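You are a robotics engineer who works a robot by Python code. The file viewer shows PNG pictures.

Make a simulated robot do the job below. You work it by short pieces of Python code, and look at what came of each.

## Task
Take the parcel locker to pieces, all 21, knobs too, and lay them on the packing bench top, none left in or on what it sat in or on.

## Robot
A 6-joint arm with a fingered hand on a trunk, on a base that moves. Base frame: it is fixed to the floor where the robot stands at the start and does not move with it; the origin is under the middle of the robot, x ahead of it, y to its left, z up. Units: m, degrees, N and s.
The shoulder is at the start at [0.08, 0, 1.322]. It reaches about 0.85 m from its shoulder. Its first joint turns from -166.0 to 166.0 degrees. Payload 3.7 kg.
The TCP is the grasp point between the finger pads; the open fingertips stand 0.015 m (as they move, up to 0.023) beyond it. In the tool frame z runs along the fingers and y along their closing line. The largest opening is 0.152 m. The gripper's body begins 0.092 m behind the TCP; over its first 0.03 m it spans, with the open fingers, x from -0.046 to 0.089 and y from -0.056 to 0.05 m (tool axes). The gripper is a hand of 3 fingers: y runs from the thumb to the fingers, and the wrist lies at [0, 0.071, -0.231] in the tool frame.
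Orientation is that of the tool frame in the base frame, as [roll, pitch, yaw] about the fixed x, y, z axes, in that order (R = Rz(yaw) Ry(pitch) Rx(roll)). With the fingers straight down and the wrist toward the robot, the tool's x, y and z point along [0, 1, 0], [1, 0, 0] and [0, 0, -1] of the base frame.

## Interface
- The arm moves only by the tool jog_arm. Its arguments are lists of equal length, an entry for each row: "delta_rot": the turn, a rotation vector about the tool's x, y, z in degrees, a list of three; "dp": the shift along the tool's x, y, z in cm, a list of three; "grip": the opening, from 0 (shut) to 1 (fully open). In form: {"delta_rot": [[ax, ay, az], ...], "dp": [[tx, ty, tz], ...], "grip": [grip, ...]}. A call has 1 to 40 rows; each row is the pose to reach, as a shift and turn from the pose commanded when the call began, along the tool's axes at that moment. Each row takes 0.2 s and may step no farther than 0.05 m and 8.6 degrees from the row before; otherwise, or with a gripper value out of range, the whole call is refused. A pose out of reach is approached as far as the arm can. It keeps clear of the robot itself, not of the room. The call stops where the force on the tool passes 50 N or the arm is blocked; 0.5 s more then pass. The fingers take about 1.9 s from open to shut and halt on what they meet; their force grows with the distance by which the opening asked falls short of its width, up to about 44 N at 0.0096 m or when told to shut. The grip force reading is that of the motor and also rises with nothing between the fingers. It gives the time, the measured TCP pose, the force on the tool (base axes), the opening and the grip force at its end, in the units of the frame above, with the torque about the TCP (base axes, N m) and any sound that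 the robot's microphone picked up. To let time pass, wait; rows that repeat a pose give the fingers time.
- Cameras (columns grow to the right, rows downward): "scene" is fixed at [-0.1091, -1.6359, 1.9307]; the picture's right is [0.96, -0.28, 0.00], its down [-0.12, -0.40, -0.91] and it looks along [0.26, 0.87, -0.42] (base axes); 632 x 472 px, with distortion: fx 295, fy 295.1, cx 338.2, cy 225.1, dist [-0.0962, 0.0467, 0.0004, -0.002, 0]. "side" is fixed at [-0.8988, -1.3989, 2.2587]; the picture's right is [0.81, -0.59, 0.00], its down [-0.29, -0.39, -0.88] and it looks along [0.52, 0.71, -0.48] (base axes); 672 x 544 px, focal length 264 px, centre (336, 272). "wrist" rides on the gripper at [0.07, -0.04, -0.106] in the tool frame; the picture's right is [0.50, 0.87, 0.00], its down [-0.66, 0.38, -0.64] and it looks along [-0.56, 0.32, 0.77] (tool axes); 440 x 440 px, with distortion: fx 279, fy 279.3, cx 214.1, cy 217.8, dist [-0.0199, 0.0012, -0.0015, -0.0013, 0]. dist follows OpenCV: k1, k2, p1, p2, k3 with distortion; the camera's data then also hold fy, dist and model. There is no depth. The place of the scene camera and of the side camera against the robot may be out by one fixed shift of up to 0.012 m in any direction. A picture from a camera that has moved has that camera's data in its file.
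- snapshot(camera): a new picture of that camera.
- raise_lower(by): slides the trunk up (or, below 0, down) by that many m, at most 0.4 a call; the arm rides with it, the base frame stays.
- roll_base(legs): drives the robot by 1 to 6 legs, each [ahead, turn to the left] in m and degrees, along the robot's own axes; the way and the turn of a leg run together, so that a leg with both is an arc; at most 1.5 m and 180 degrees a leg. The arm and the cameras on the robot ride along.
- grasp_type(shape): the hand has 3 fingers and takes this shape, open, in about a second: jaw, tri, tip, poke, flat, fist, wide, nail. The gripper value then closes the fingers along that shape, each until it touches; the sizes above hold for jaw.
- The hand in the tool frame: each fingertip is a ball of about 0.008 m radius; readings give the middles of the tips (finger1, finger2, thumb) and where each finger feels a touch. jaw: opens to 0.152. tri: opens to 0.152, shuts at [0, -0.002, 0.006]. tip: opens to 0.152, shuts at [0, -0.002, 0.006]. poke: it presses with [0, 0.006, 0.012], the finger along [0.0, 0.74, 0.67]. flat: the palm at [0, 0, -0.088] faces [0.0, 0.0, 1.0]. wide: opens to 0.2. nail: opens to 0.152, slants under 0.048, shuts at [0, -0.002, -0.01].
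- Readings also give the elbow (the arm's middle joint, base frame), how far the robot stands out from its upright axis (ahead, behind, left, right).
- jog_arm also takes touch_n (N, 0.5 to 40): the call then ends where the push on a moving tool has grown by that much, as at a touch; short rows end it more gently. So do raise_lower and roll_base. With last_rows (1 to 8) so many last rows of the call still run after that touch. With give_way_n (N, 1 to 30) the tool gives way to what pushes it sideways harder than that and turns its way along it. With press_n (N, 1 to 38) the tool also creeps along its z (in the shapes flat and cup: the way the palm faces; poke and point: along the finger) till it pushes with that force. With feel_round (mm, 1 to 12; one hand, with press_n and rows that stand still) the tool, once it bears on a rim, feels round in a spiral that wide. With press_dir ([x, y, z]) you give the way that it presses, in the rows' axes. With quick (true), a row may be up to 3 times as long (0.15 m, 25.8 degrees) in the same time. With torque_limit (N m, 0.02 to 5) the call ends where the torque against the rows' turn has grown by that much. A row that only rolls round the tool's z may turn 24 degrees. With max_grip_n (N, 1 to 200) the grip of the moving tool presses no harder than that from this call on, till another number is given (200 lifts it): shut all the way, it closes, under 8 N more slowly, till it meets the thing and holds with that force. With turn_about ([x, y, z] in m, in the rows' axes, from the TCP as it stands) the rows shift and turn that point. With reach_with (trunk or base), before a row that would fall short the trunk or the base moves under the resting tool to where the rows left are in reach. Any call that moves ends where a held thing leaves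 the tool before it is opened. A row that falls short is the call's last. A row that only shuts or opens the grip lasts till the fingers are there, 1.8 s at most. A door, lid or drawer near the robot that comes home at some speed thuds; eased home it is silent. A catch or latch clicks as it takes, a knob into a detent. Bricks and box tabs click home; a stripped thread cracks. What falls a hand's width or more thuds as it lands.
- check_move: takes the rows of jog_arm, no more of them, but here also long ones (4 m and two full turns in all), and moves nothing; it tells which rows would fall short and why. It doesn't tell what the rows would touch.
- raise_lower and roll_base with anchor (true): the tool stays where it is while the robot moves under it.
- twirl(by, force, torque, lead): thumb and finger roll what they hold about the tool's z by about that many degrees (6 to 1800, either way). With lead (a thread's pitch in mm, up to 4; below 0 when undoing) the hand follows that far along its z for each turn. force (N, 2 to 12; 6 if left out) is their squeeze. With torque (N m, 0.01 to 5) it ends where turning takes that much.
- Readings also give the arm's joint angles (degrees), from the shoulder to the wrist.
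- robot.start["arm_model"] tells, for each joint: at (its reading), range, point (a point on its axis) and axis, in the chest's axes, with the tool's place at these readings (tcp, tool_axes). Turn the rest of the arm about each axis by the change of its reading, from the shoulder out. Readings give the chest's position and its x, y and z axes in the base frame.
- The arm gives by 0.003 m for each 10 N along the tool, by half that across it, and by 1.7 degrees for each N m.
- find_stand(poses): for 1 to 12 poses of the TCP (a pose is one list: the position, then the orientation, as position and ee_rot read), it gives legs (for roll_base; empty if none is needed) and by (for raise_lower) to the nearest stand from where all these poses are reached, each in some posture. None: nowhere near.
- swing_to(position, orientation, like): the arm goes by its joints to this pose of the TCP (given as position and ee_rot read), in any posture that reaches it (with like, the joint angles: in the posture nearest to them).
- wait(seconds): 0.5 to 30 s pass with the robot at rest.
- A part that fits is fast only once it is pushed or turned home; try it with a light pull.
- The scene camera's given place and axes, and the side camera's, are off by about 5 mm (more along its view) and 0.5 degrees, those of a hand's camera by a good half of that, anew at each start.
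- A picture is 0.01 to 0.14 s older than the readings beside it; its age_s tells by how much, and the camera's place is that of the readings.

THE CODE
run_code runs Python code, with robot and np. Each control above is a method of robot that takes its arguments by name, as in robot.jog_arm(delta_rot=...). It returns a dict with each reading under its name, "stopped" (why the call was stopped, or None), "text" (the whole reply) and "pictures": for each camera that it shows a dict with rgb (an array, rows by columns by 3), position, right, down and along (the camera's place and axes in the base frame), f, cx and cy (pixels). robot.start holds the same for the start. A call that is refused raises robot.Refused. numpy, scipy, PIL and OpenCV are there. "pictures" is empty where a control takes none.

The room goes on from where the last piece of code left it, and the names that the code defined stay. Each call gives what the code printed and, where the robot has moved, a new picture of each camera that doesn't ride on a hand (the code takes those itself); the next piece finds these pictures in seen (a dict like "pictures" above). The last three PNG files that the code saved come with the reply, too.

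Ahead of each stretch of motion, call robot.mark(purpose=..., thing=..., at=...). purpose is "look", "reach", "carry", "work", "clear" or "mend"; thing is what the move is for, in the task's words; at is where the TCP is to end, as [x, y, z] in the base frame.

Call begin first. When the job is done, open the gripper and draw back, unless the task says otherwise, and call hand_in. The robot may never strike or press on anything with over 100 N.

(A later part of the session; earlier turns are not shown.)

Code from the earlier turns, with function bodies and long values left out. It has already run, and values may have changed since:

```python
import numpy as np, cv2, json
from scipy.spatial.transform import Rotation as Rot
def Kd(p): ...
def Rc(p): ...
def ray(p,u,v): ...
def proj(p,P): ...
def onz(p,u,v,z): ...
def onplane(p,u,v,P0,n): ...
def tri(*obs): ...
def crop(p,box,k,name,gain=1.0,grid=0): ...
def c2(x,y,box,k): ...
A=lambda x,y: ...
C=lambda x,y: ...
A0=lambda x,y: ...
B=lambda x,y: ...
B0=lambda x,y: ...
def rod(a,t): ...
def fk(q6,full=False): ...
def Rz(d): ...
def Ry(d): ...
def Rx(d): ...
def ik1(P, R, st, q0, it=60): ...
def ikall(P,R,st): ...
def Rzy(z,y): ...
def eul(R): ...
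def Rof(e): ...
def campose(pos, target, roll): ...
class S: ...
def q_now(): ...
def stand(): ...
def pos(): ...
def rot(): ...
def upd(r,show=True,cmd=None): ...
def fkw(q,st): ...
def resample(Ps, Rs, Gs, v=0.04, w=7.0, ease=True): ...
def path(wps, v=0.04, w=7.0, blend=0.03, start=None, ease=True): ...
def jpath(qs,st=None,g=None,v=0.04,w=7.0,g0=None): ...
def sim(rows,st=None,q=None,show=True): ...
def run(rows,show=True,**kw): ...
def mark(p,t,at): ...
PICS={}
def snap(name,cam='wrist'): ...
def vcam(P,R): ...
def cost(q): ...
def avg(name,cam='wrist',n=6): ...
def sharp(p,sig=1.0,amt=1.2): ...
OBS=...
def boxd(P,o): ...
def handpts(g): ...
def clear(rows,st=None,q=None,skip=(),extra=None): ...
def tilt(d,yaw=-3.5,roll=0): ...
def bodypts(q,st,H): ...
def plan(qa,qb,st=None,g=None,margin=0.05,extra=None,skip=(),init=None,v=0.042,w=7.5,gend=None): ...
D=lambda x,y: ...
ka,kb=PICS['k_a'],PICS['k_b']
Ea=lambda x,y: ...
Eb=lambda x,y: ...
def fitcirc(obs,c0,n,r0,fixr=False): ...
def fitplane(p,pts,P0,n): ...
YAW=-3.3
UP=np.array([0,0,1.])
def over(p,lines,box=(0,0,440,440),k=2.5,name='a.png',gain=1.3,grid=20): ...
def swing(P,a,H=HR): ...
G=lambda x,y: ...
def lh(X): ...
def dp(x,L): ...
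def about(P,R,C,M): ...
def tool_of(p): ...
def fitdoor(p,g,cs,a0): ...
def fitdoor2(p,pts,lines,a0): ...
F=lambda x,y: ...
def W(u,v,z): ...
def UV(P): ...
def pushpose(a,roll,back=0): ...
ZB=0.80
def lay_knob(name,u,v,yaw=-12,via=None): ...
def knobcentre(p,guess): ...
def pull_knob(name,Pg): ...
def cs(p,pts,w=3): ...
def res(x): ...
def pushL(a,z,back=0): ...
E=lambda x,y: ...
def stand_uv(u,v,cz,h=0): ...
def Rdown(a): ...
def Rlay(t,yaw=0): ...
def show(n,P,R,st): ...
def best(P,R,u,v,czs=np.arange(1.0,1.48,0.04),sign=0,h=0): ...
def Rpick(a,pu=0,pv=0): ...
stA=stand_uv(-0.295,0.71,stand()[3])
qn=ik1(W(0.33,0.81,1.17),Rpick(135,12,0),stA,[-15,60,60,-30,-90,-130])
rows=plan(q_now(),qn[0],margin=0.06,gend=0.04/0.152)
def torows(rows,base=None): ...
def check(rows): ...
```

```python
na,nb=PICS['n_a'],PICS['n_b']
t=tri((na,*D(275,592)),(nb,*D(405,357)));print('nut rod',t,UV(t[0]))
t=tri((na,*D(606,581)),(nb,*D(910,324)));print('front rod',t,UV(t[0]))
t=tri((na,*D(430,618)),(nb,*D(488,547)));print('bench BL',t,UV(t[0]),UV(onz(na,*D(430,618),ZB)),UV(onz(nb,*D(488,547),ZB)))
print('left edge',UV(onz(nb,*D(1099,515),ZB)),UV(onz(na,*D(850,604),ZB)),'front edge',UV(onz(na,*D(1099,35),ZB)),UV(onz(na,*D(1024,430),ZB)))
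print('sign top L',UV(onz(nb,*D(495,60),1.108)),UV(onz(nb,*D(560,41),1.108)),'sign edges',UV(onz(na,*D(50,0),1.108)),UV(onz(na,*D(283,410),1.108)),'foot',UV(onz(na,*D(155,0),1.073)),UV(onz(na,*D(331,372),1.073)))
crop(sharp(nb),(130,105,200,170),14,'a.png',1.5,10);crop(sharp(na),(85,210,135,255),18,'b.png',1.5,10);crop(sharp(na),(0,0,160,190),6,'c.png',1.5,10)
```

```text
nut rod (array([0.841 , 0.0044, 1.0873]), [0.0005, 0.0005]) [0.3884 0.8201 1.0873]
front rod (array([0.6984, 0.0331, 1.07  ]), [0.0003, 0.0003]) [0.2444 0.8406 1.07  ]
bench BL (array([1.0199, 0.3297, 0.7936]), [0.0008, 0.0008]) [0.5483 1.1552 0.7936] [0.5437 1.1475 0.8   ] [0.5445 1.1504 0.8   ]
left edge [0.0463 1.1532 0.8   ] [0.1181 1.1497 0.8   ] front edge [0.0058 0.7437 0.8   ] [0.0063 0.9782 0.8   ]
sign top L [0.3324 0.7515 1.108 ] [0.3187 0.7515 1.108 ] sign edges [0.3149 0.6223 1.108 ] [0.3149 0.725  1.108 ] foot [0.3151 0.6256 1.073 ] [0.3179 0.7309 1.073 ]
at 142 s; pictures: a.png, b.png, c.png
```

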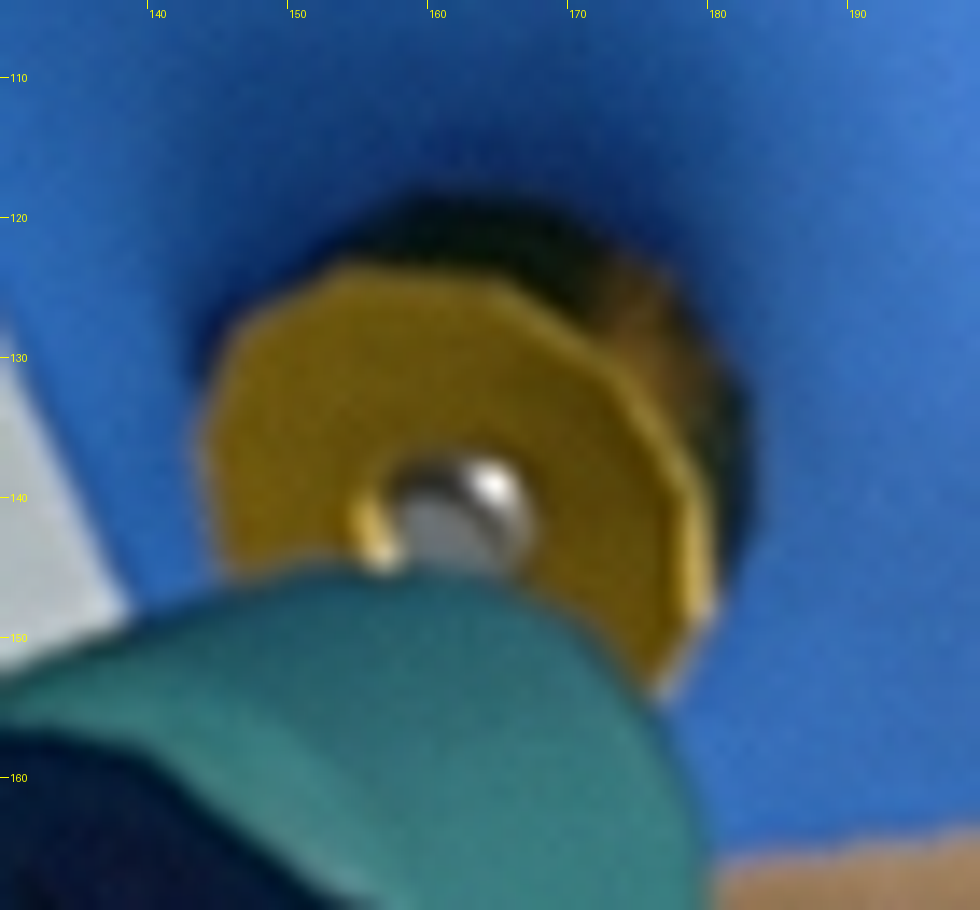

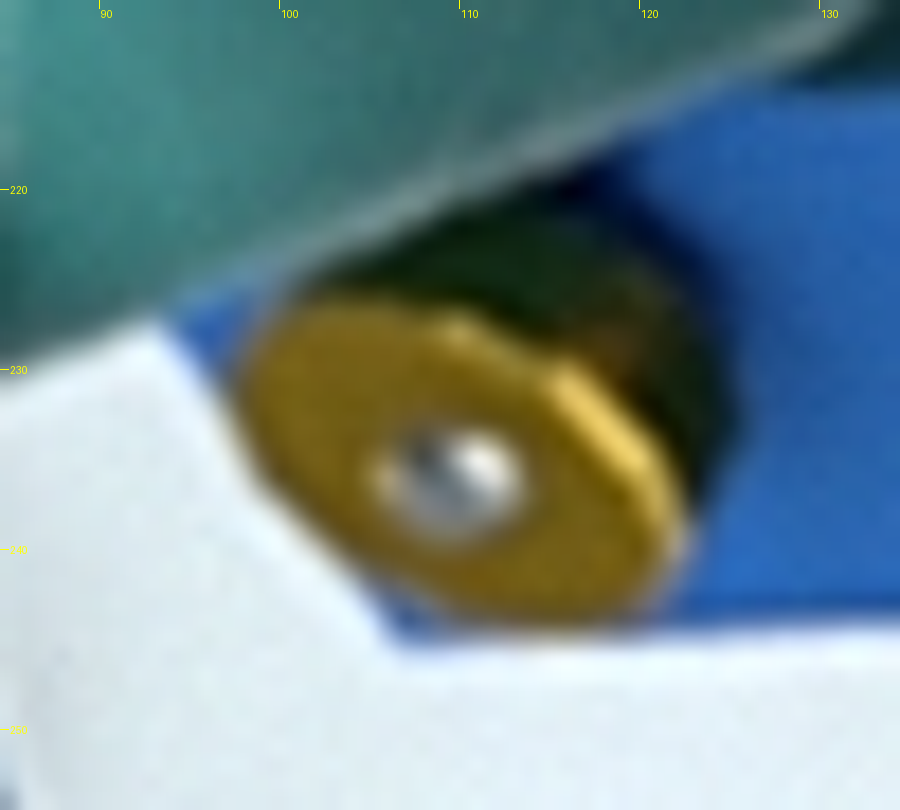

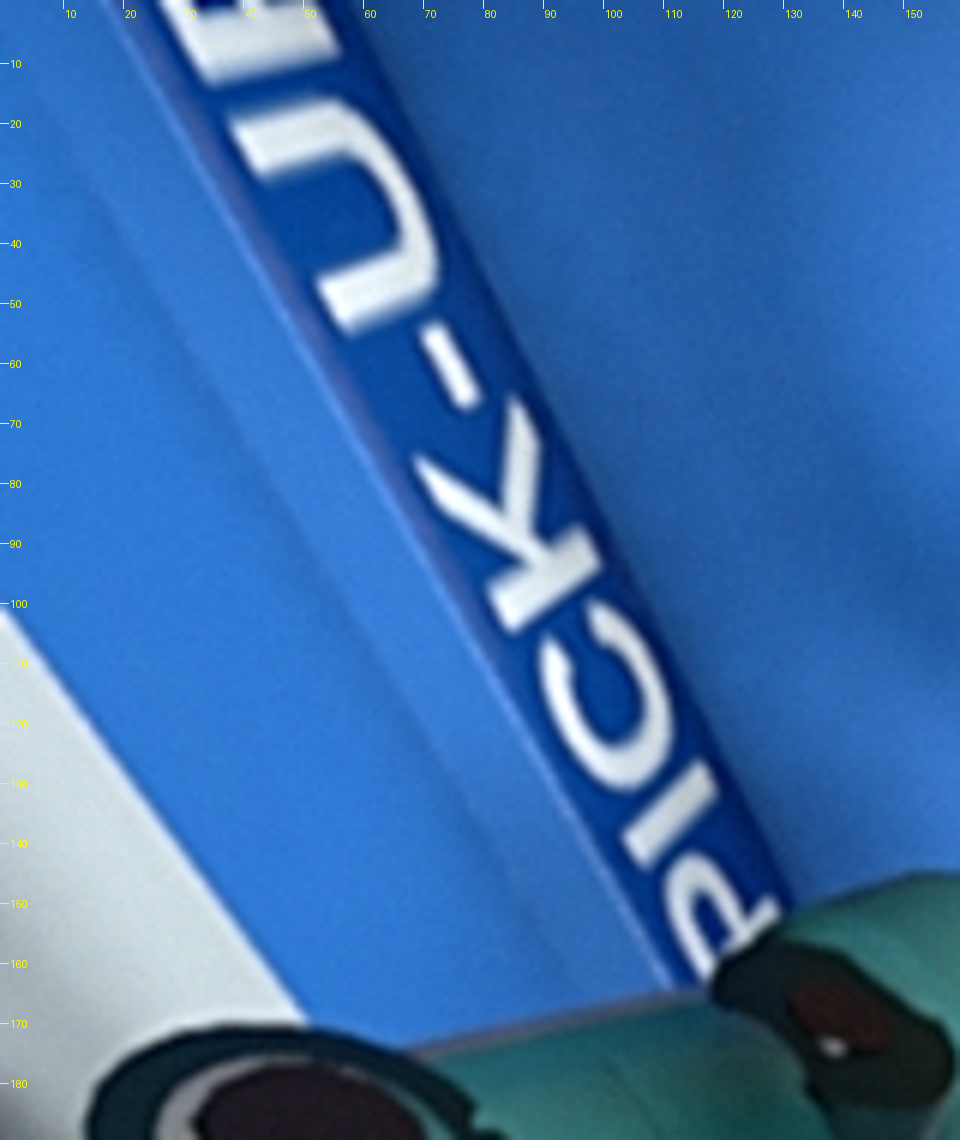

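```python
oa=[(na,*c2(x,y,(85,210),18)) for x,y in[(238,390),(290,310),(370,298),(470,318),(570,372),(655,455),(688,540),(640,615),(560,632),(450,615),(340,560),(262,485)]]
ob=[(nb,*c2(x,y,(130,105),14)) for x,y in[(200,435),(242,325),(350,262),(490,282),(618,362),(697,480),(714,605),(665,700),(225,572)]]
x,e=fitcirc(oa+ob,W(0.388,0.82,1.085),UP,0.013);print(x,e,UV(x[:3]))
NL=x[:3].copy()
mark('reach','left nut',[NL[0],NL[1],1.088])
g=0.040/0.152
rows=path([(np.r_[NL[:2],1.118],Rdown(118),g)],v=0.025,w=6)
clear(rows)
if check(rows):
    run(rows);p=avg('n_c',n=2);crop(sharp(p),(130,90,310,270),6,'a.png',1.5,10);print(proj(p,NL))
```

```text
[0.8413 0.0048 1.086  0.0149] 0.0012511795004203994 [0.3888 0.8205 1.086 ]
rows 5 maxerr 0.0001 maxstep [ 1.  7. 18.  1.  4.  9.] margin [147.  46.  28. 123.   7.  34.] end [ -15.   78.   30.  -39.  -96. -110.]
  clearance {'shelf': (0.1, 12), 'wall': (0.111, 9), 'boxes': (0.044, 9), 'locker': (-0.007, 0)}
t 143.2 P [0.8394, 0.0051, 1.1175] rpy [-179.9, 0.0, -155.3] F [0.1, 0.2, 0.6] M [0.02, 0.0, -0.02] w 0.0394 ff 0.0 q [ -15.6   78.4   28.4  -39.3  -95.6 -109.5] cz 1.3394
   > joints allow a turn about the tool's z of: [0.0, -60.0]
[[211.0248 168.8666]]
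at 143 s; pictures: scene, side, a.png
```

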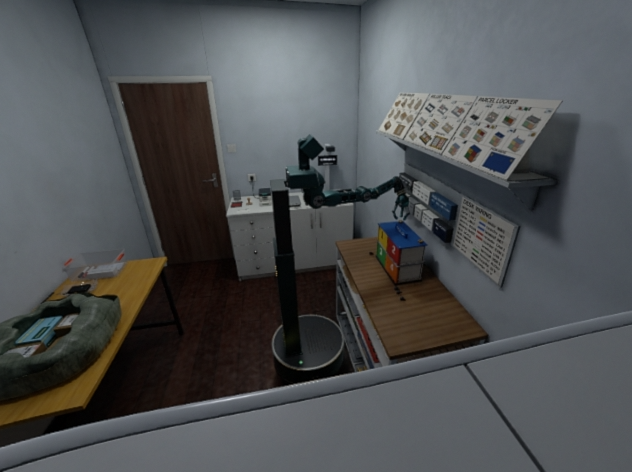

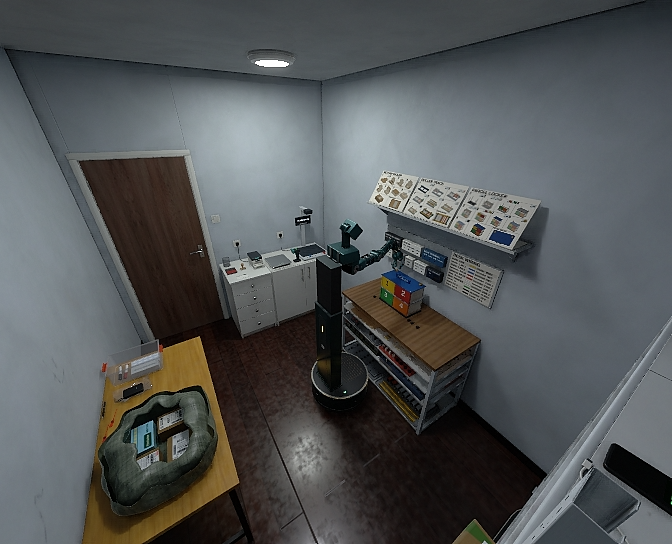

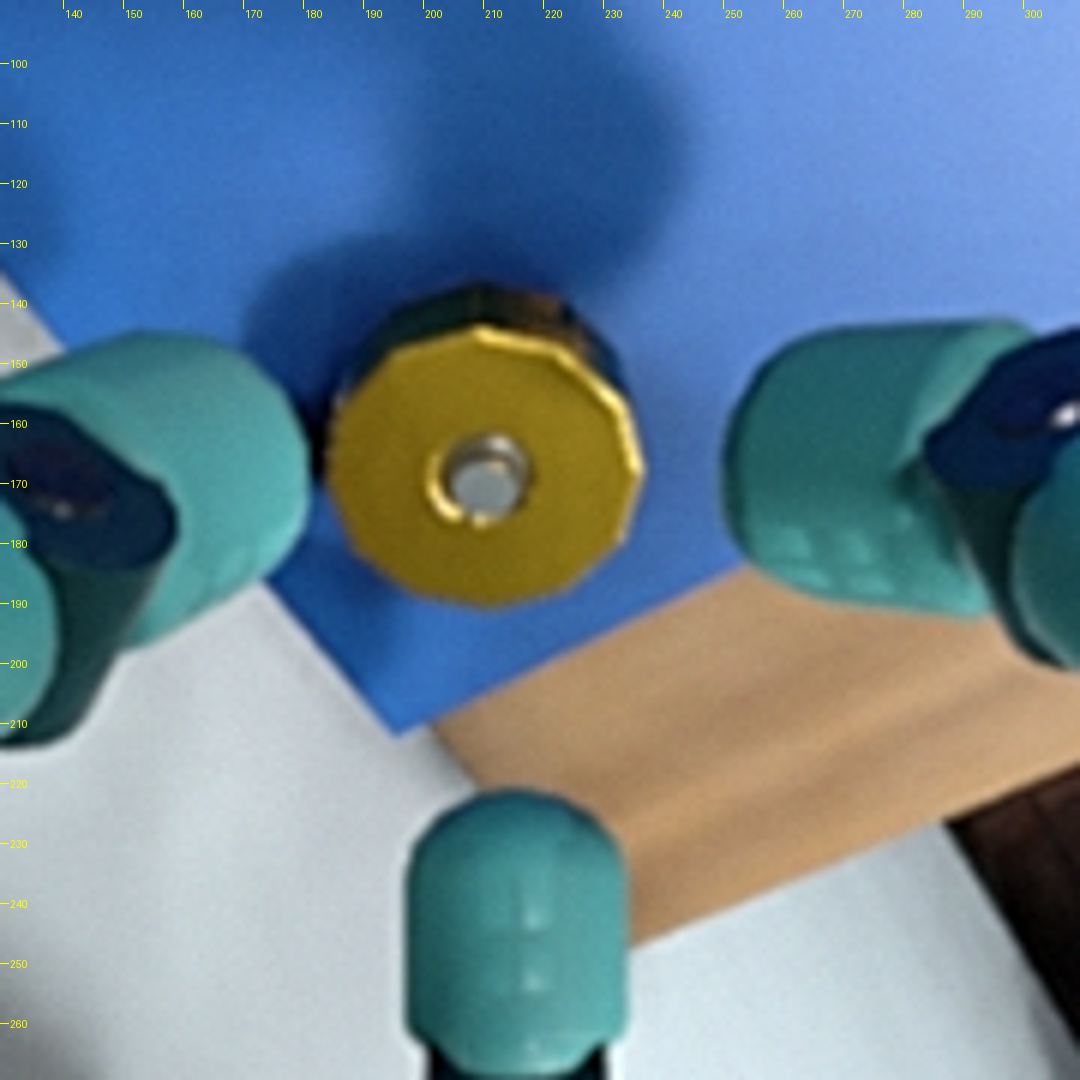

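```python
NL=NL+0.0008*(-Rc(PICS['n_c'])[:,0]);NL[2]=1.086;print(NL)
go_=0.041/0.152
Pn=np.r_[NL[:2],1.0885]
rows=path([(Pn,Rdown(118),go_)],v=0.012)+[(Pn,Rdown(118),0)]*3
r=run(rows,max_grip_n=18);print(r['fingertips'])
if np.linalg.norm(r['mean force'])<4:
    mark('work','left nut',Pn)
    rows=[(Pn,Rdown(a),0) for a in np.linspace(118,173,7)[1:]];sim(rows)
    r=run(rows,torque_limit=0.5);print(r['fingertips'])
p=avg('n_d',n=2);crop(sharp(p),(130,110,310,290),6,'a.png',1.5,10)
```

```text
[0.842  0.0043 1.086 ]
t 146.6 P [0.8409, 0.0049, 1.0868] rpy [-179.8, 0.0, -155.3] F [0.3, 1.5, -0.9] M [-0.01, -0.01, -0.06] w 0.0251 ff 18.3 q [ -15.6   76.1   27.   -39.2  -92.8 -107.2] cz 1.3399
   > mean force: [0.17, 0.71, 0.06]
   > touch: [[0.0132, 0.0051, 0.0067], [-0.0096, 0.0049, 0.0057], [-0.0005, -0.0166, 0.0057]]
   > joints allow a turn about the tool's z of: [0.0, -60.0]
[[0.0161, 0.009, 0.006], [-0.0138, 0.0087, 0.0058], [0.0001, -0.0214, 0.006]]
rows 6 maxerr 0.0000 maxstep [ 1.  5. 13.  6.  2. 12.] margin [149.  53.  38. 127.  22.   8.] end [ -11.   61.   63.  -12.  -85. -164.]
t 148.3 P [0.8384, 0.0048, 1.0881] rpy [179.8, -0.3, -100.3] F [-5.7, 0.8, -1.0] M [-0.01, 0.05, -0.04] w 0.0249 ff 17.7 q [ -11.3   60.8   62.4  -12.4  -85.1 -164.2] cz 1.3405
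   > touch: [[0.0134, 0.0048, 0.0063], [-0.0106, 0.005, 0.0062], [-0.0011, -0.017, 0.0062]]
   > joints allow a turn about the tool's z of: [50.0, 0.0]
[[0.0161, 0.009, 0.006], [-0.0142, 0.0086, 0.0057], [0.0001, -0.0214, 0.006]]
at 148 s; pictures: scene, side, a.png
```

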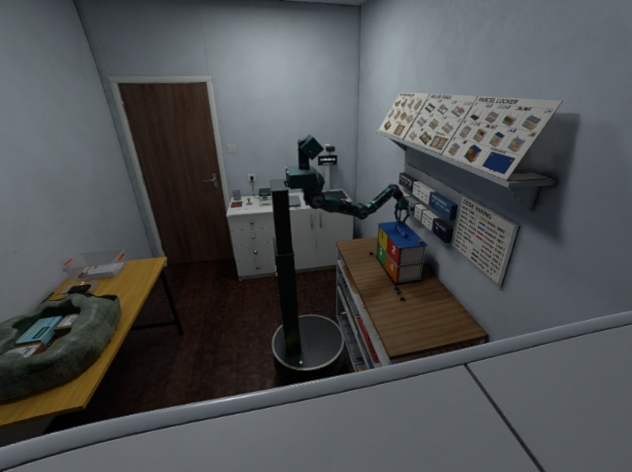

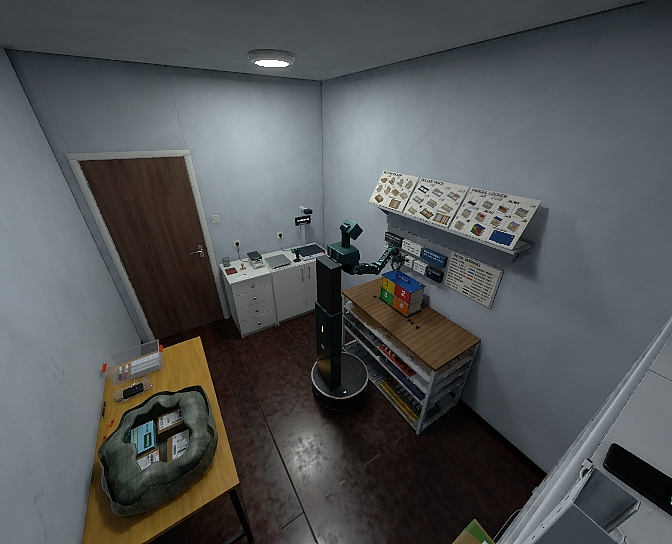

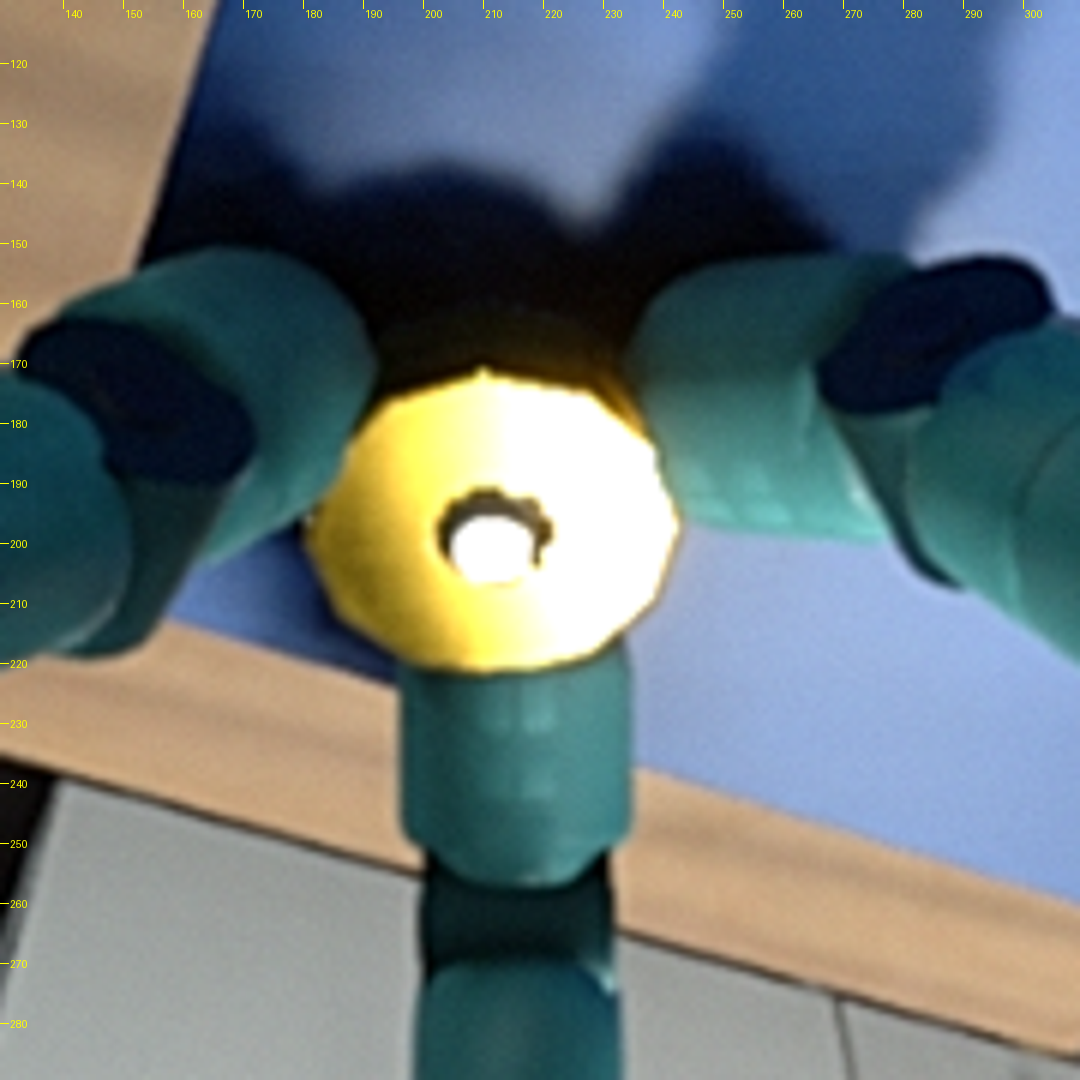

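```python
P,R=S.cmd;P1=np.array([0.840,0.0045,P[2]])
run([(P1,R,0)])
rows=[(P1+[0,0,d],R,0) for d in(0.001,0.002,0.003,0.0045,0.006)]
r=run(rows,touch_n=4);print(r['fingertips'])
p=avg('n_e',n=2);crop(sharp(p),(130,110,310,290),6,'a.png',1.0,10)
```

```text
t 149.0 P [0.8383, 0.0048, 1.088] rpy [-180.0, -0.1, -100.5] F [-1.6, -1.3, 0.3] M [-0.01, 0.03, -0.05] w 0.0249 ff 17.9 q [ -11.3   60.5   63.   -12.4  -85.3 -164.1] cz 1.3395
   > touch: [[0.0125, 0.0047, 0.0064], [-0.0103, 0.0047, 0.006], [0.0003, -0.0172, 0.0064]]
   > joints allow a turn about the tool's z of: [60.0, 0.0]
t 150.3 P [0.8383, 0.0048, 1.0881] rpy [-180.0, 0.0, -100.5] F [-1.6, -0.2, 0.2] M [-0.02, 0.02, -0.02] w 0.0251 ff 17.8 q [ -11.2   60.5   63.1  -12.3  -85.4 -164. ] cz 1.3396
   > touch: [[0.0129, 0.0049, 0.0059], [-0.0101, 0.0049, 0.0064], [0.0, -0.0173, 0.0061]]
   > joints allow a turn about the tool's z of: [60.0, 0.0]
   > stopped in row 4: the force on the tool changed by as much as was asked; the commanded pose now lies on the row's line, as far along as the tool got
   STOPPED stopped in row 4: the force on the tool changed by as much as was asked; the commanded pose now lies on the row's line, as far along as the tool got
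[[0.0161, 0.009, 0.006], [-0.0138, 0.0082, 0.0062], [0.0001, -0.0214, 0.006]]
at 150 s; pictures: scene, side, a.png
```

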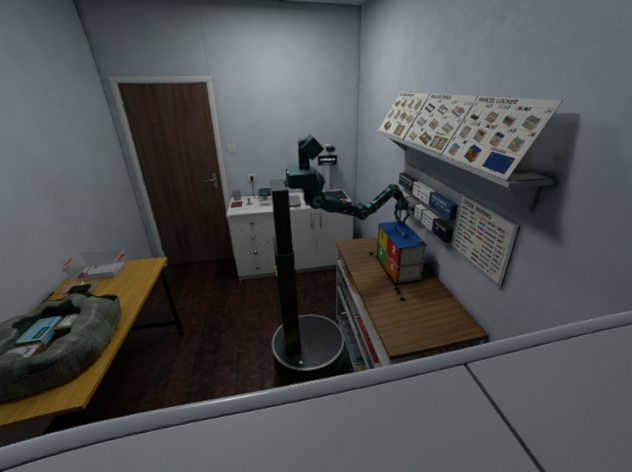

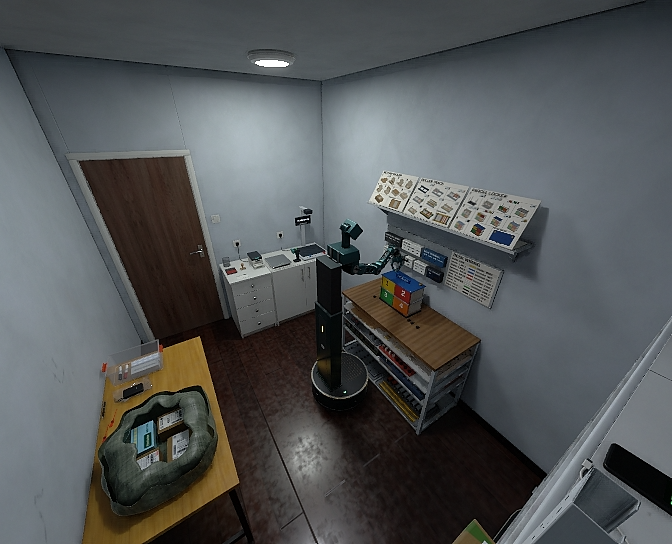

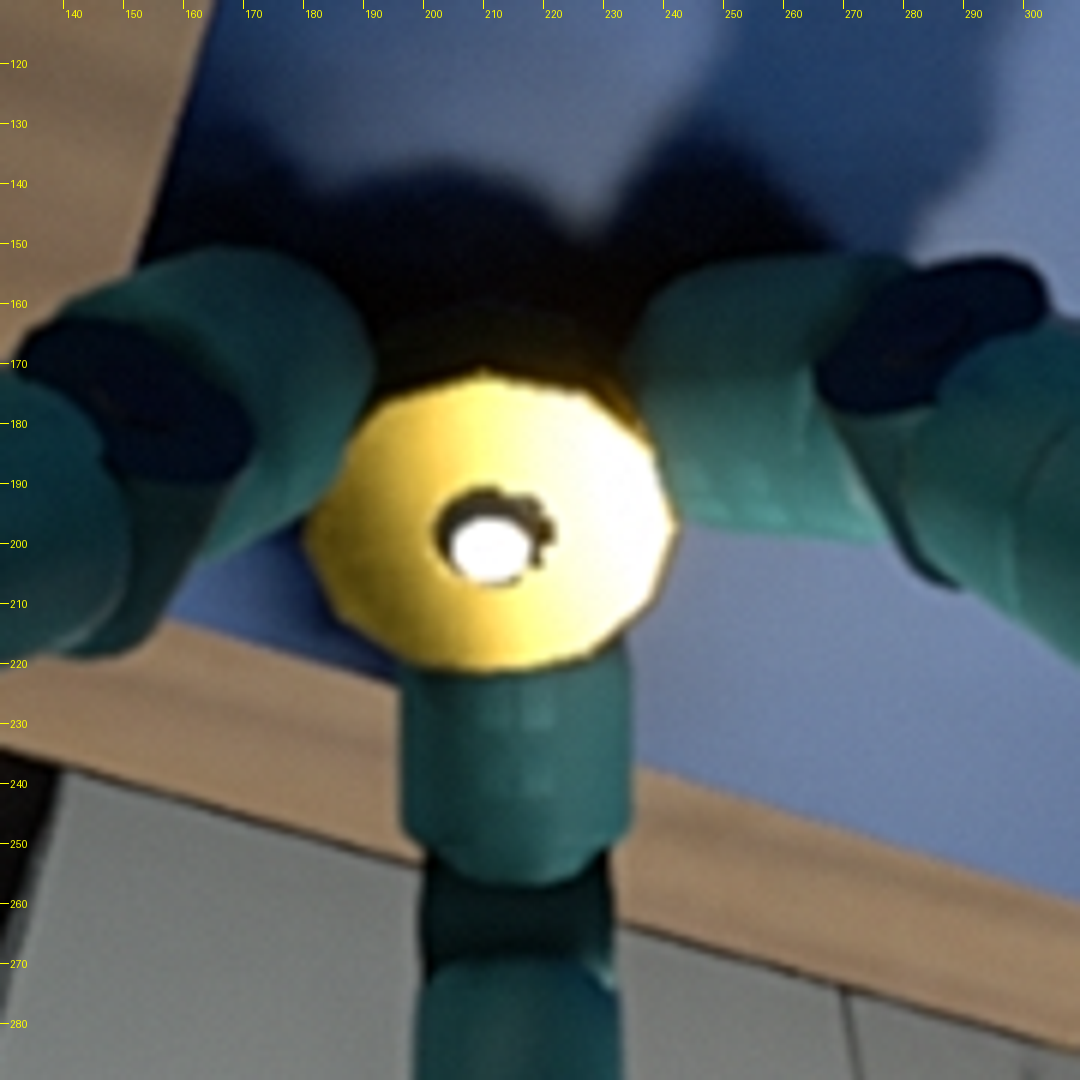

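```python
S.cmd=(np.array([0.840,0.0045,1.0885]),Rdown(173))
def run(rows,show=True,**kw):
    n=int(np.ceil(len(rows)/40));m=int(np.ceil(len(rows)/n))
    for i in range(0,len(rows),m):
        ch=rows[i:i+m];off=S.cmd[0]-pos();dR=S.cmd[1]@rot().T
        r=robot.jog_arm(**torows(ch),**kw);S.grip=ch[-1][2]
        free=not any(k in kw for k in('press_n','give_way_n'))
        upd(r,show and (i+m>=len(rows) or bool(r['stopped'])),cmd=ch[-1][:2] if free else None)
        if r['stopped']:
            if np.linalg.norm(off)<0.004:S.cmd=(pos()+off,dR@rot())
            break
        if free and np.linalg.norm(pos()-ch[-1][0])>0.01: print('OFF by',pos()-ch[-1][0]);r['stopped']='off';break
    return r
def strokes(n,A,B,z0,dz,first_open=True):
    # A,B: (angle, xy) at the start and end of a stroke
    rows=[];z=z0
    def at(t,z,g): return (np.r_[A[1]+(B[1]-A[1])*t,z],Rdown(A[0]+(B[0]-A[0])*t),g)
    for i in range(n):
        if first_open or i: rows+=[at(1,z,go_)]+[at(t,z,go_) for t in(2/3,1/3,0)]
        rows+=[at(0,z,0)]
        rows+=[at(t,z+dz*t,0) for t in(0.22,0.5,0.78,1.0)];z+=dz
    return rows,z
AL=(118,np.array([0.8418,0.0038]));BL=(173,np.array([0.8397,0.0042]))
rows,zn=strokes(4,AL,BL,1.0885,0.0003)
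mark('work','left nut',rows[-1][0])
r=run(rows);print(r['fingertips'])
p=avg('n_f',n=2);crop(sharp(p),(130,110,310,290),6,'a.png',1.0,10)
```

```text
t 165.8 P [0.8411, 0.0035, 1.0883] rpy [-179.6, -0.3, -100.4] F [4.5, 0.4, -0.2] M [-0.02, -0.06, 0.0] w 0.0229 ff 18.3 q [ -11.3   60.6   63.   -12.6  -85.1 -164.1] cz 1.3404
   > touch: [[0.0132, 0.0072, 0.0053], [-0.011, 0.0081, 0.0059], [0.001, -0.0145, 0.0062]]
   > joints allow a turn about the tool's z of: [60.0, 0.0]
[[0.0178, 0.0099, 0.0061], [-0.0163, 0.009, 0.0061], [0.001, -0.0202, 0.0055]]
at 166 s; pictures: scene, side, a.png
```

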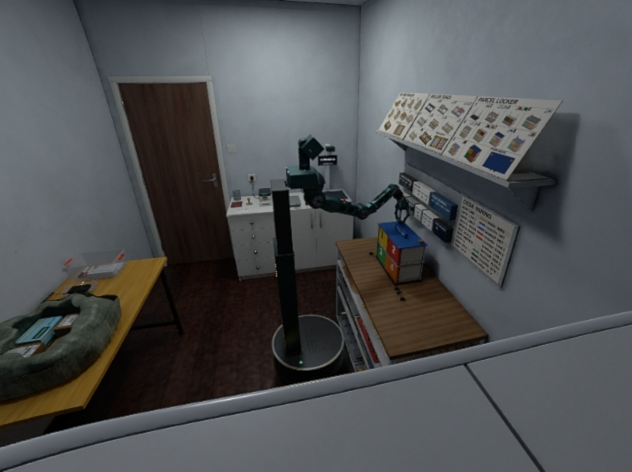

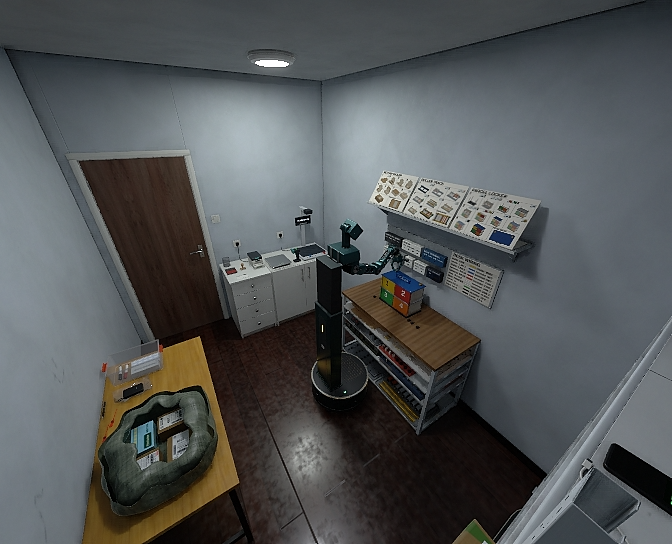

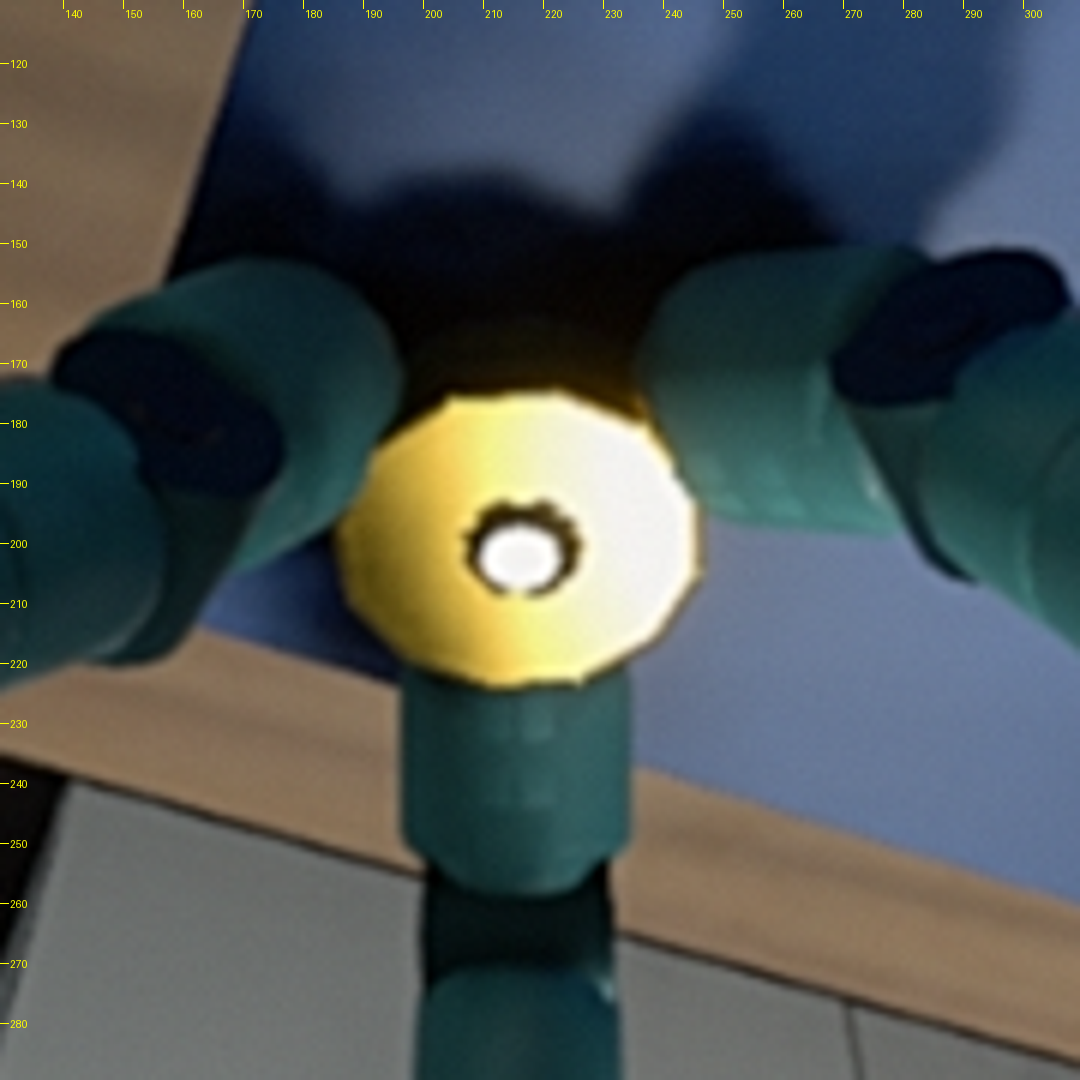

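```python
CL=np.array([0.8412,0.0028])
gw=0.054/0.152;Rn=Rdown(140);th=np.array([0,-0.035,0.0065]);RO=0.0112
def dialpose(C,ph,zt): 
    tip=np.r_[C+RO*np.array([np.cos(np.radians(ph)),np.sin(np.radians(ph))]),zt+0.008];return tip-Rn@th
P,R=S.cmd
rows=[(P,R,gw)]+path([(P+[0,0,0.018],Rdown(162),gw),(dialpose(CL,-43,1.093),Rn,gw)],start=(P,R,gw),v=0.015,blend=0.006)
mark('reach','left nut',rows[-1][0]);sim(rows)
r=run(rows);print(r['fingertips']);th=np.array(r['fingertips'][2]);print('thumb',pos()+rot()@th,'cmd-meas',S.cmd[0]-pos())
p=avg('n_g',n=2);crop(sharp(p),(60,90,280,280),5,'a.png',1.2,10)
```

```text
rows 7 maxerr 0.0000 maxstep [1. 2. 1. 4. 3. 6.] margin [148.  59.  56. 131.  18.   8.] end [ -16.   65.   58.  -33.  -97. -135.]
t 169.3 P [0.8237, 0.0197, 1.1063] rpy [-180.0, -0.2, -133.4] F [0.5, 0.3, -0.9] M [0.0, 0.0, -0.04] w 0.0545 ff 0.0 q [ -16.3   64.9   57.1  -33.   -96.4 -134.3] cz 1.3387
   > joints allow a turn about the tool's z of: [30.0, -40.0]
[[0.0314, 0.0183, 0.0061], [-0.032, 0.0181, 0.0065], [0.0006, -0.0353, 0.006]]
thumb [ 0.8489 -0.005   1.1003] cmd-meas [ 0.0002 -0.0005  0.0012]
at 169 s; pictures: scene, side, a.png
```

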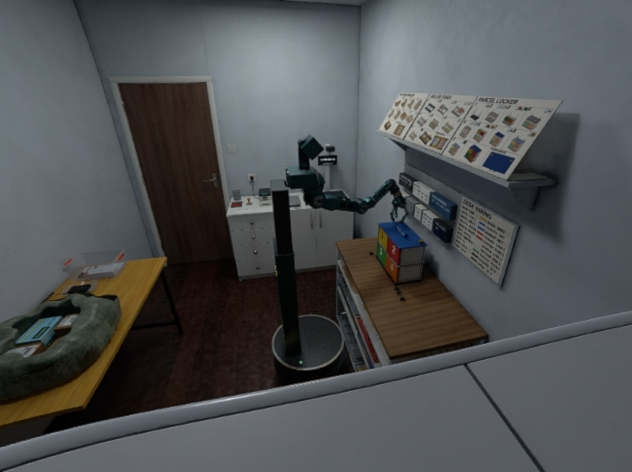

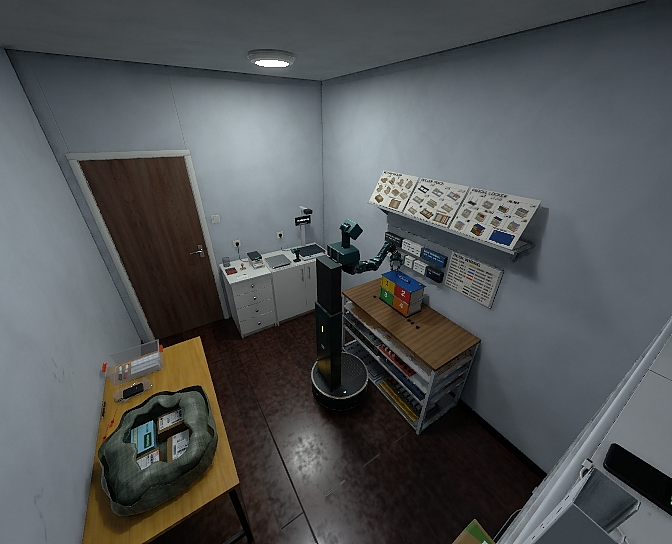

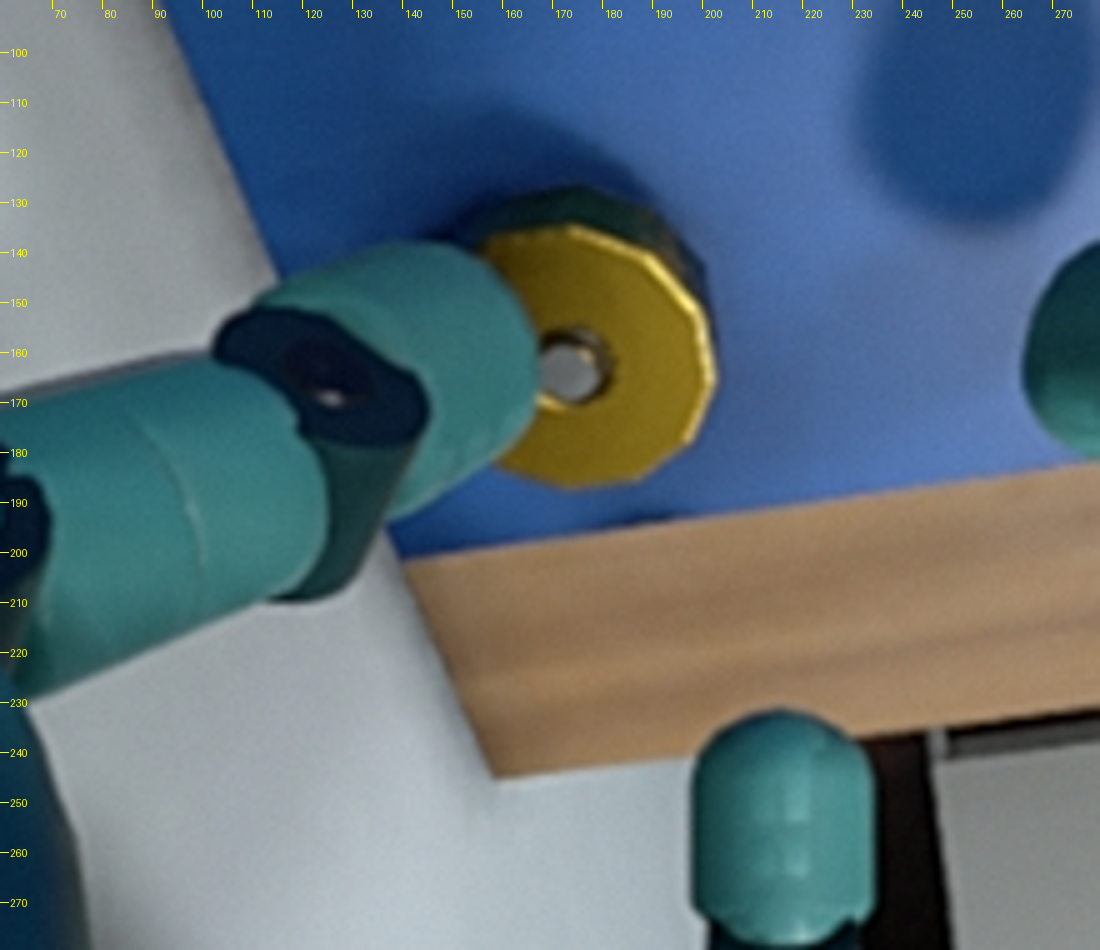

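```python
print('nut centre',onz(PICS['n_g'],173.5-1,161,1.087))
def dial(turns,ph0,settle=0,press=4,n=10,shift=(0,0)):
    R=S.cmd[1];c=lambda ph:RO*np.array([np.cos(np.radians(ph)),np.sin(np.radians(ph)),0])
    sh=np.r_[shift,0]
    D_=[sh]*settle+[c(ph0+360*k/n)-c(ph0)+sh for k in range(1,int(round(turns*n))+1)]
    r=robot.jog_arm(delta_rot=[[0,0,0]]*len(D_),dp=[(100*R.T@d).tolist() for d in D_],grip=[gw]*len(D_),press_n=press)
    upd(r);S.cmd=(pos(),R);t=pos()+rot()@np.array(r['fingertips'][2]);print('thumb',t,'nut top',t[2]-0.008);return r
P,R=S.cmd
mark('work','left nut',P-[0,0,0.006])
run([(P-[0,0,0.004],R,gw)])
r=dial(0,-43,settle=4,shift=(0,0.0005))
p=avg('n_h',n=2);crop(sharp(p),(100,110,230,220),8,'a.png',1.2,10)
if 2<r['force'][2]<7:
    r=dial(2,-43)
    p=avg('n_i',n=2);crop(sharp(p),(100,110,230,220),8,'b.png',1.2,10)
```

```text
nut centre [0.8415 0.0036 1.087 ]
t 170.0 P [0.8221, 0.0191, 1.1042] rpy [-179.7, 0.0, -133.2] F [0.6, 0.0, 2.9] M [-0.07, -0.07, -0.02] w 0.0545 ff 0.1 q [ -16.3   64.5   57.4  -33.1  -96.1 -134.1] cz 1.3398
   > touch: [-, -, [-0.0001, -0.0376, 0.0157]]
   > joints allow a turn about the tool's z of: [30.0, -40.0]
t 170.9 P [0.8222, 0.019, 1.1033] rpy [-179.7, -0.1, -133.3] F [-1.4, -1.0, 3.4] M [-0.11, -0.07, -0.03] w 0.0548 ff 0.0 q [ -16.5   64.5   57.4  -33.3  -96.2 -134. ] cz 1.3397
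   > mean force: [-1.35, -0.92, 3.44]
   > touch: [-, -, [0.0004, -0.0383, 0.015]]
   > joints allow a turn about the tool's z of: [30.0, -40.0]
thumb [ 0.8475 -0.0057  1.0975] nut top 1.0894859678236677
t 175.4 P [0.822, 0.0223, 1.1023] rpy [-179.9, -0.1, -133.1] F [0.3, 0.5, 0.2] M [0.0, -0.03, -0.02] w 0.0531 ff 0.0 q [ -16.6   64.7   57.   -33.1  -96.2 -134. ] cz 1.3397
   > touch: [-, -, [0.001, -0.0359, 0.014]]
   > joints allow a turn about the tool's z of: [30.0, -40.0]
thumb [0.8466 0.0006 1.0964] nut top 1.0883555196318704
at 175 s; pictures: scene, side, a.png, b.png
```

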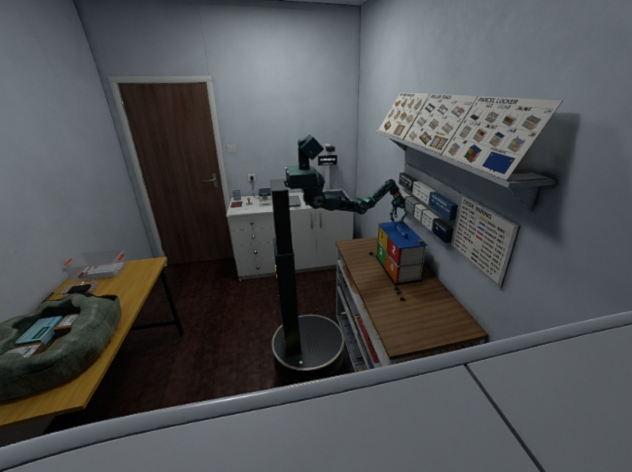

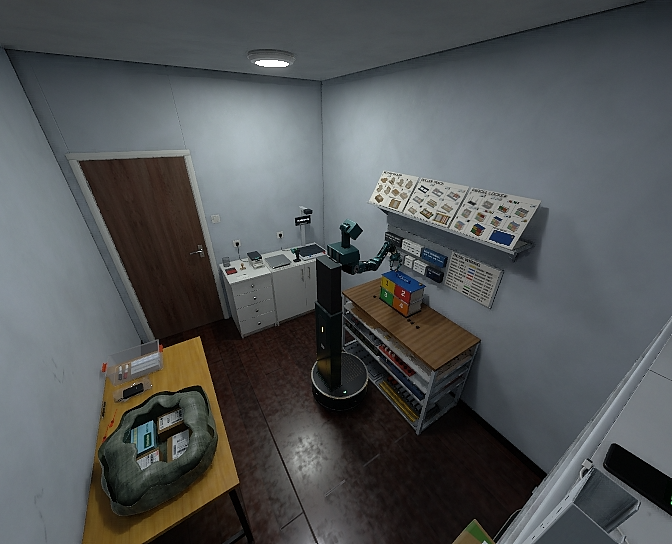

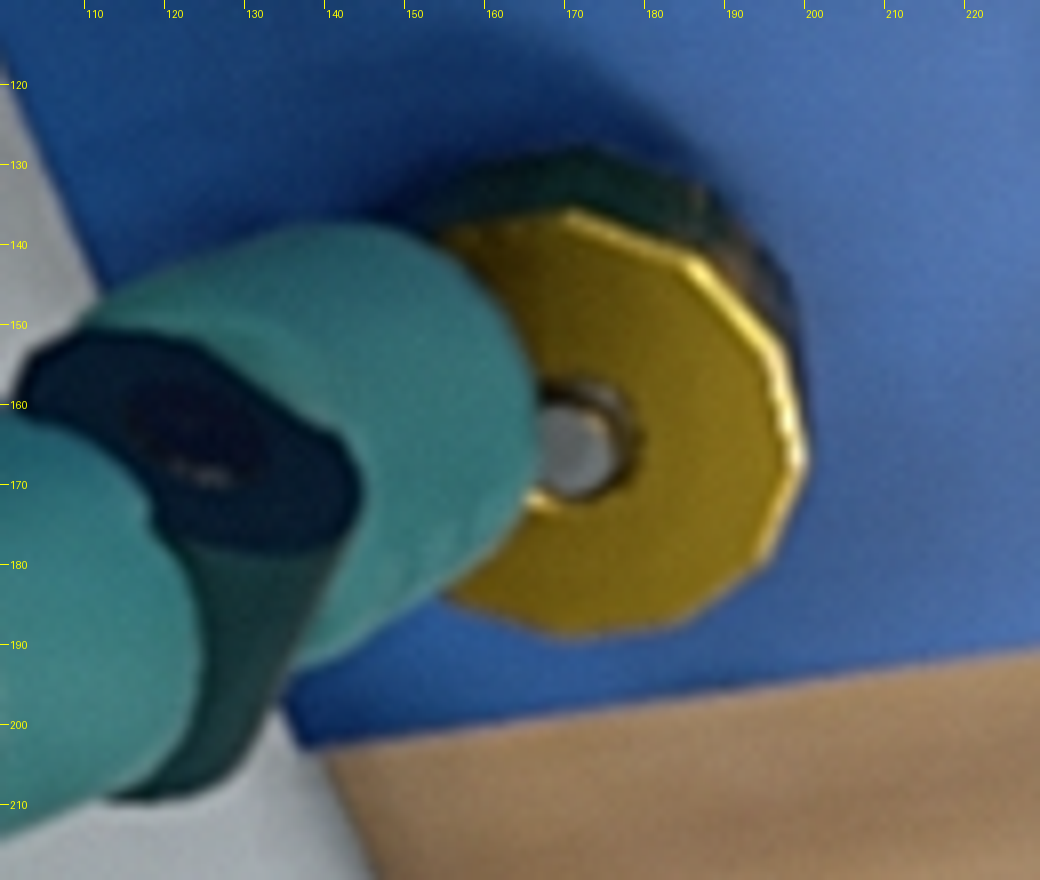

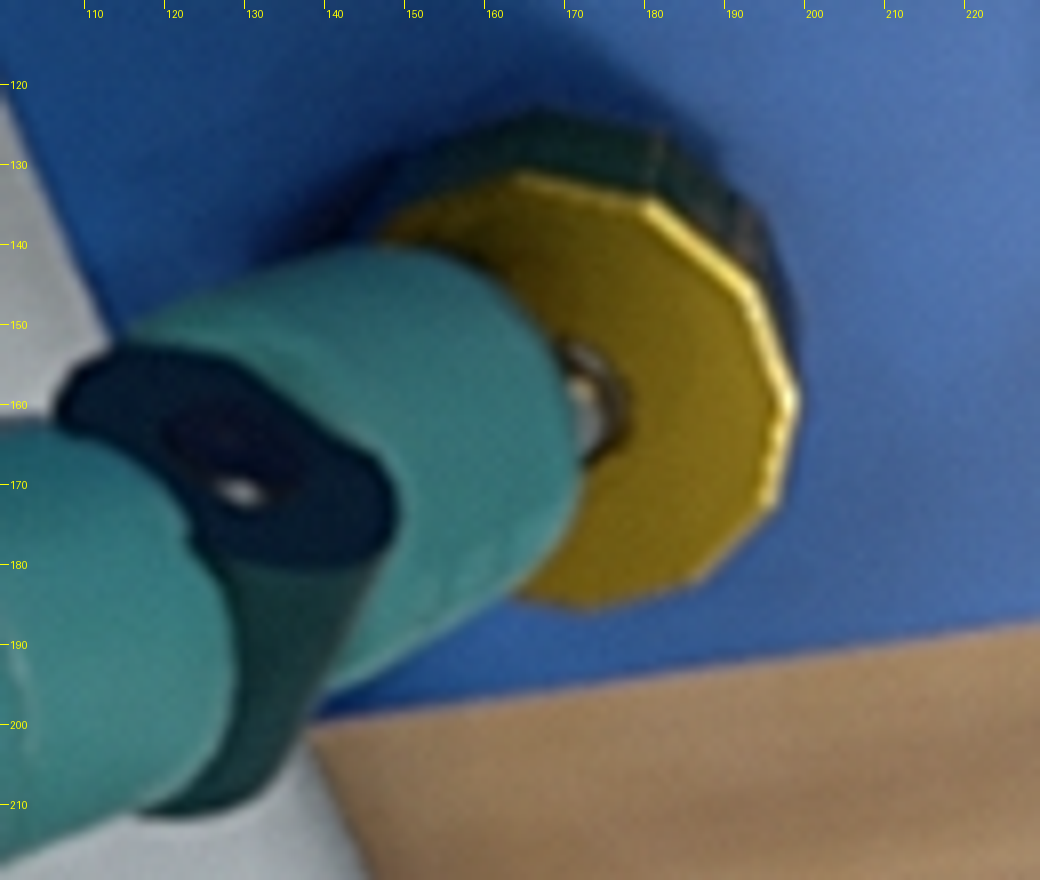

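```python
P,R=S.cmd;go_=0.039/0.152
AL=(114,np.array([0.8418,0.0038]));BL=(175,np.array([0.8400,0.0040]))
zn=1.0900
mark('work','left nut',np.r_[BL[1],zn])
rows=path([(P+[0,0,0.005],R,gw),(np.r_[AL[1],1.108],Rdown(125),0.046/0.152),(np.r_[AL[1],zn],Rdown(114),0.042/0.152)],v=0.014,blend=0.004)
rs,zn=strokes(3,AL,BL,zn,0.0003,first_open=False)
sim(rows+rs)
if check(rows+rs):
    r=run(rows+rs,max_grip_n=11);print(r['fingertips'])
    rs,zn=strokes(3,AL,BL,zn,0.0003);r=run(rs);print(r['fingertips'])
    p=avg('n_j',n=2);crop(sharp(p),(160,140,270,240),9,'a.png',1.0,10)
    crop(sharp(PICS['n_f']),(160,140,270,240),9,'b.png',1.0,10)
```

```text
rows 28 maxerr 0.0002 maxstep [ 2. 12. 27. 13.  4. 25.] margin [148.  44.  17. 124.  18.   6.] end [ -10.   61.   64.  -11.  -86. -166.]
t 178.6 P [0.841, 0.0013, 1.0884] rpy [180.0, -0.7, -152.8] F [-6.6, -1.4, 0.0] M [-0.03, 0.06, -0.02] w 0.0245 ff 11.4 q [ -15.1   86.8    1.9  -39.2  -80.4 -100.8] cz 1.3435
   > touch: [[0.0128, 0.0094, 0.0068], [-0.0126, 0.0072, 0.0052], [-0.0009, -0.0137, 0.0067]]
   > out of reach, approached as far as the arm can: row 7 (row 7: joint 3 at its end (1 is at the shoulder); short by 0.002 m and 7.0 degrees)
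   > joints allow a turn about the tool's z of: [0.0, 0.0]
[[0.0172, 0.0101, 0.0056], [-0.018, 0.0102, 0.0059], [0.0006, -0.0191, 0.0049]]
t 181.7 P [0.8413, 0.0009, 1.0879] rpy [179.9, -0.4, -157.3] F [0.2, 0.1, 0.3] M [0.03, 0.01, -0.01] w 0.0399 ff 0.1 q [ -15.2   83.4   12.   -39.3  -88.1 -101.3] cz 1.3355
   > out of reach, approached as far as the arm can: row 2 (row 2: the arm is stretched; short by 0.004 m and 16.0 degrees)
   > joints allow a turn about the tool's z of: [0.0, 0.0]
[[0.024, 0.0136, 0.0057], [-0.024, 0.0145, 0.0065], [-0.0002, -0.0277, 0.0062]]
at 182 s; pictures: scene, side, a.png, b.png
```

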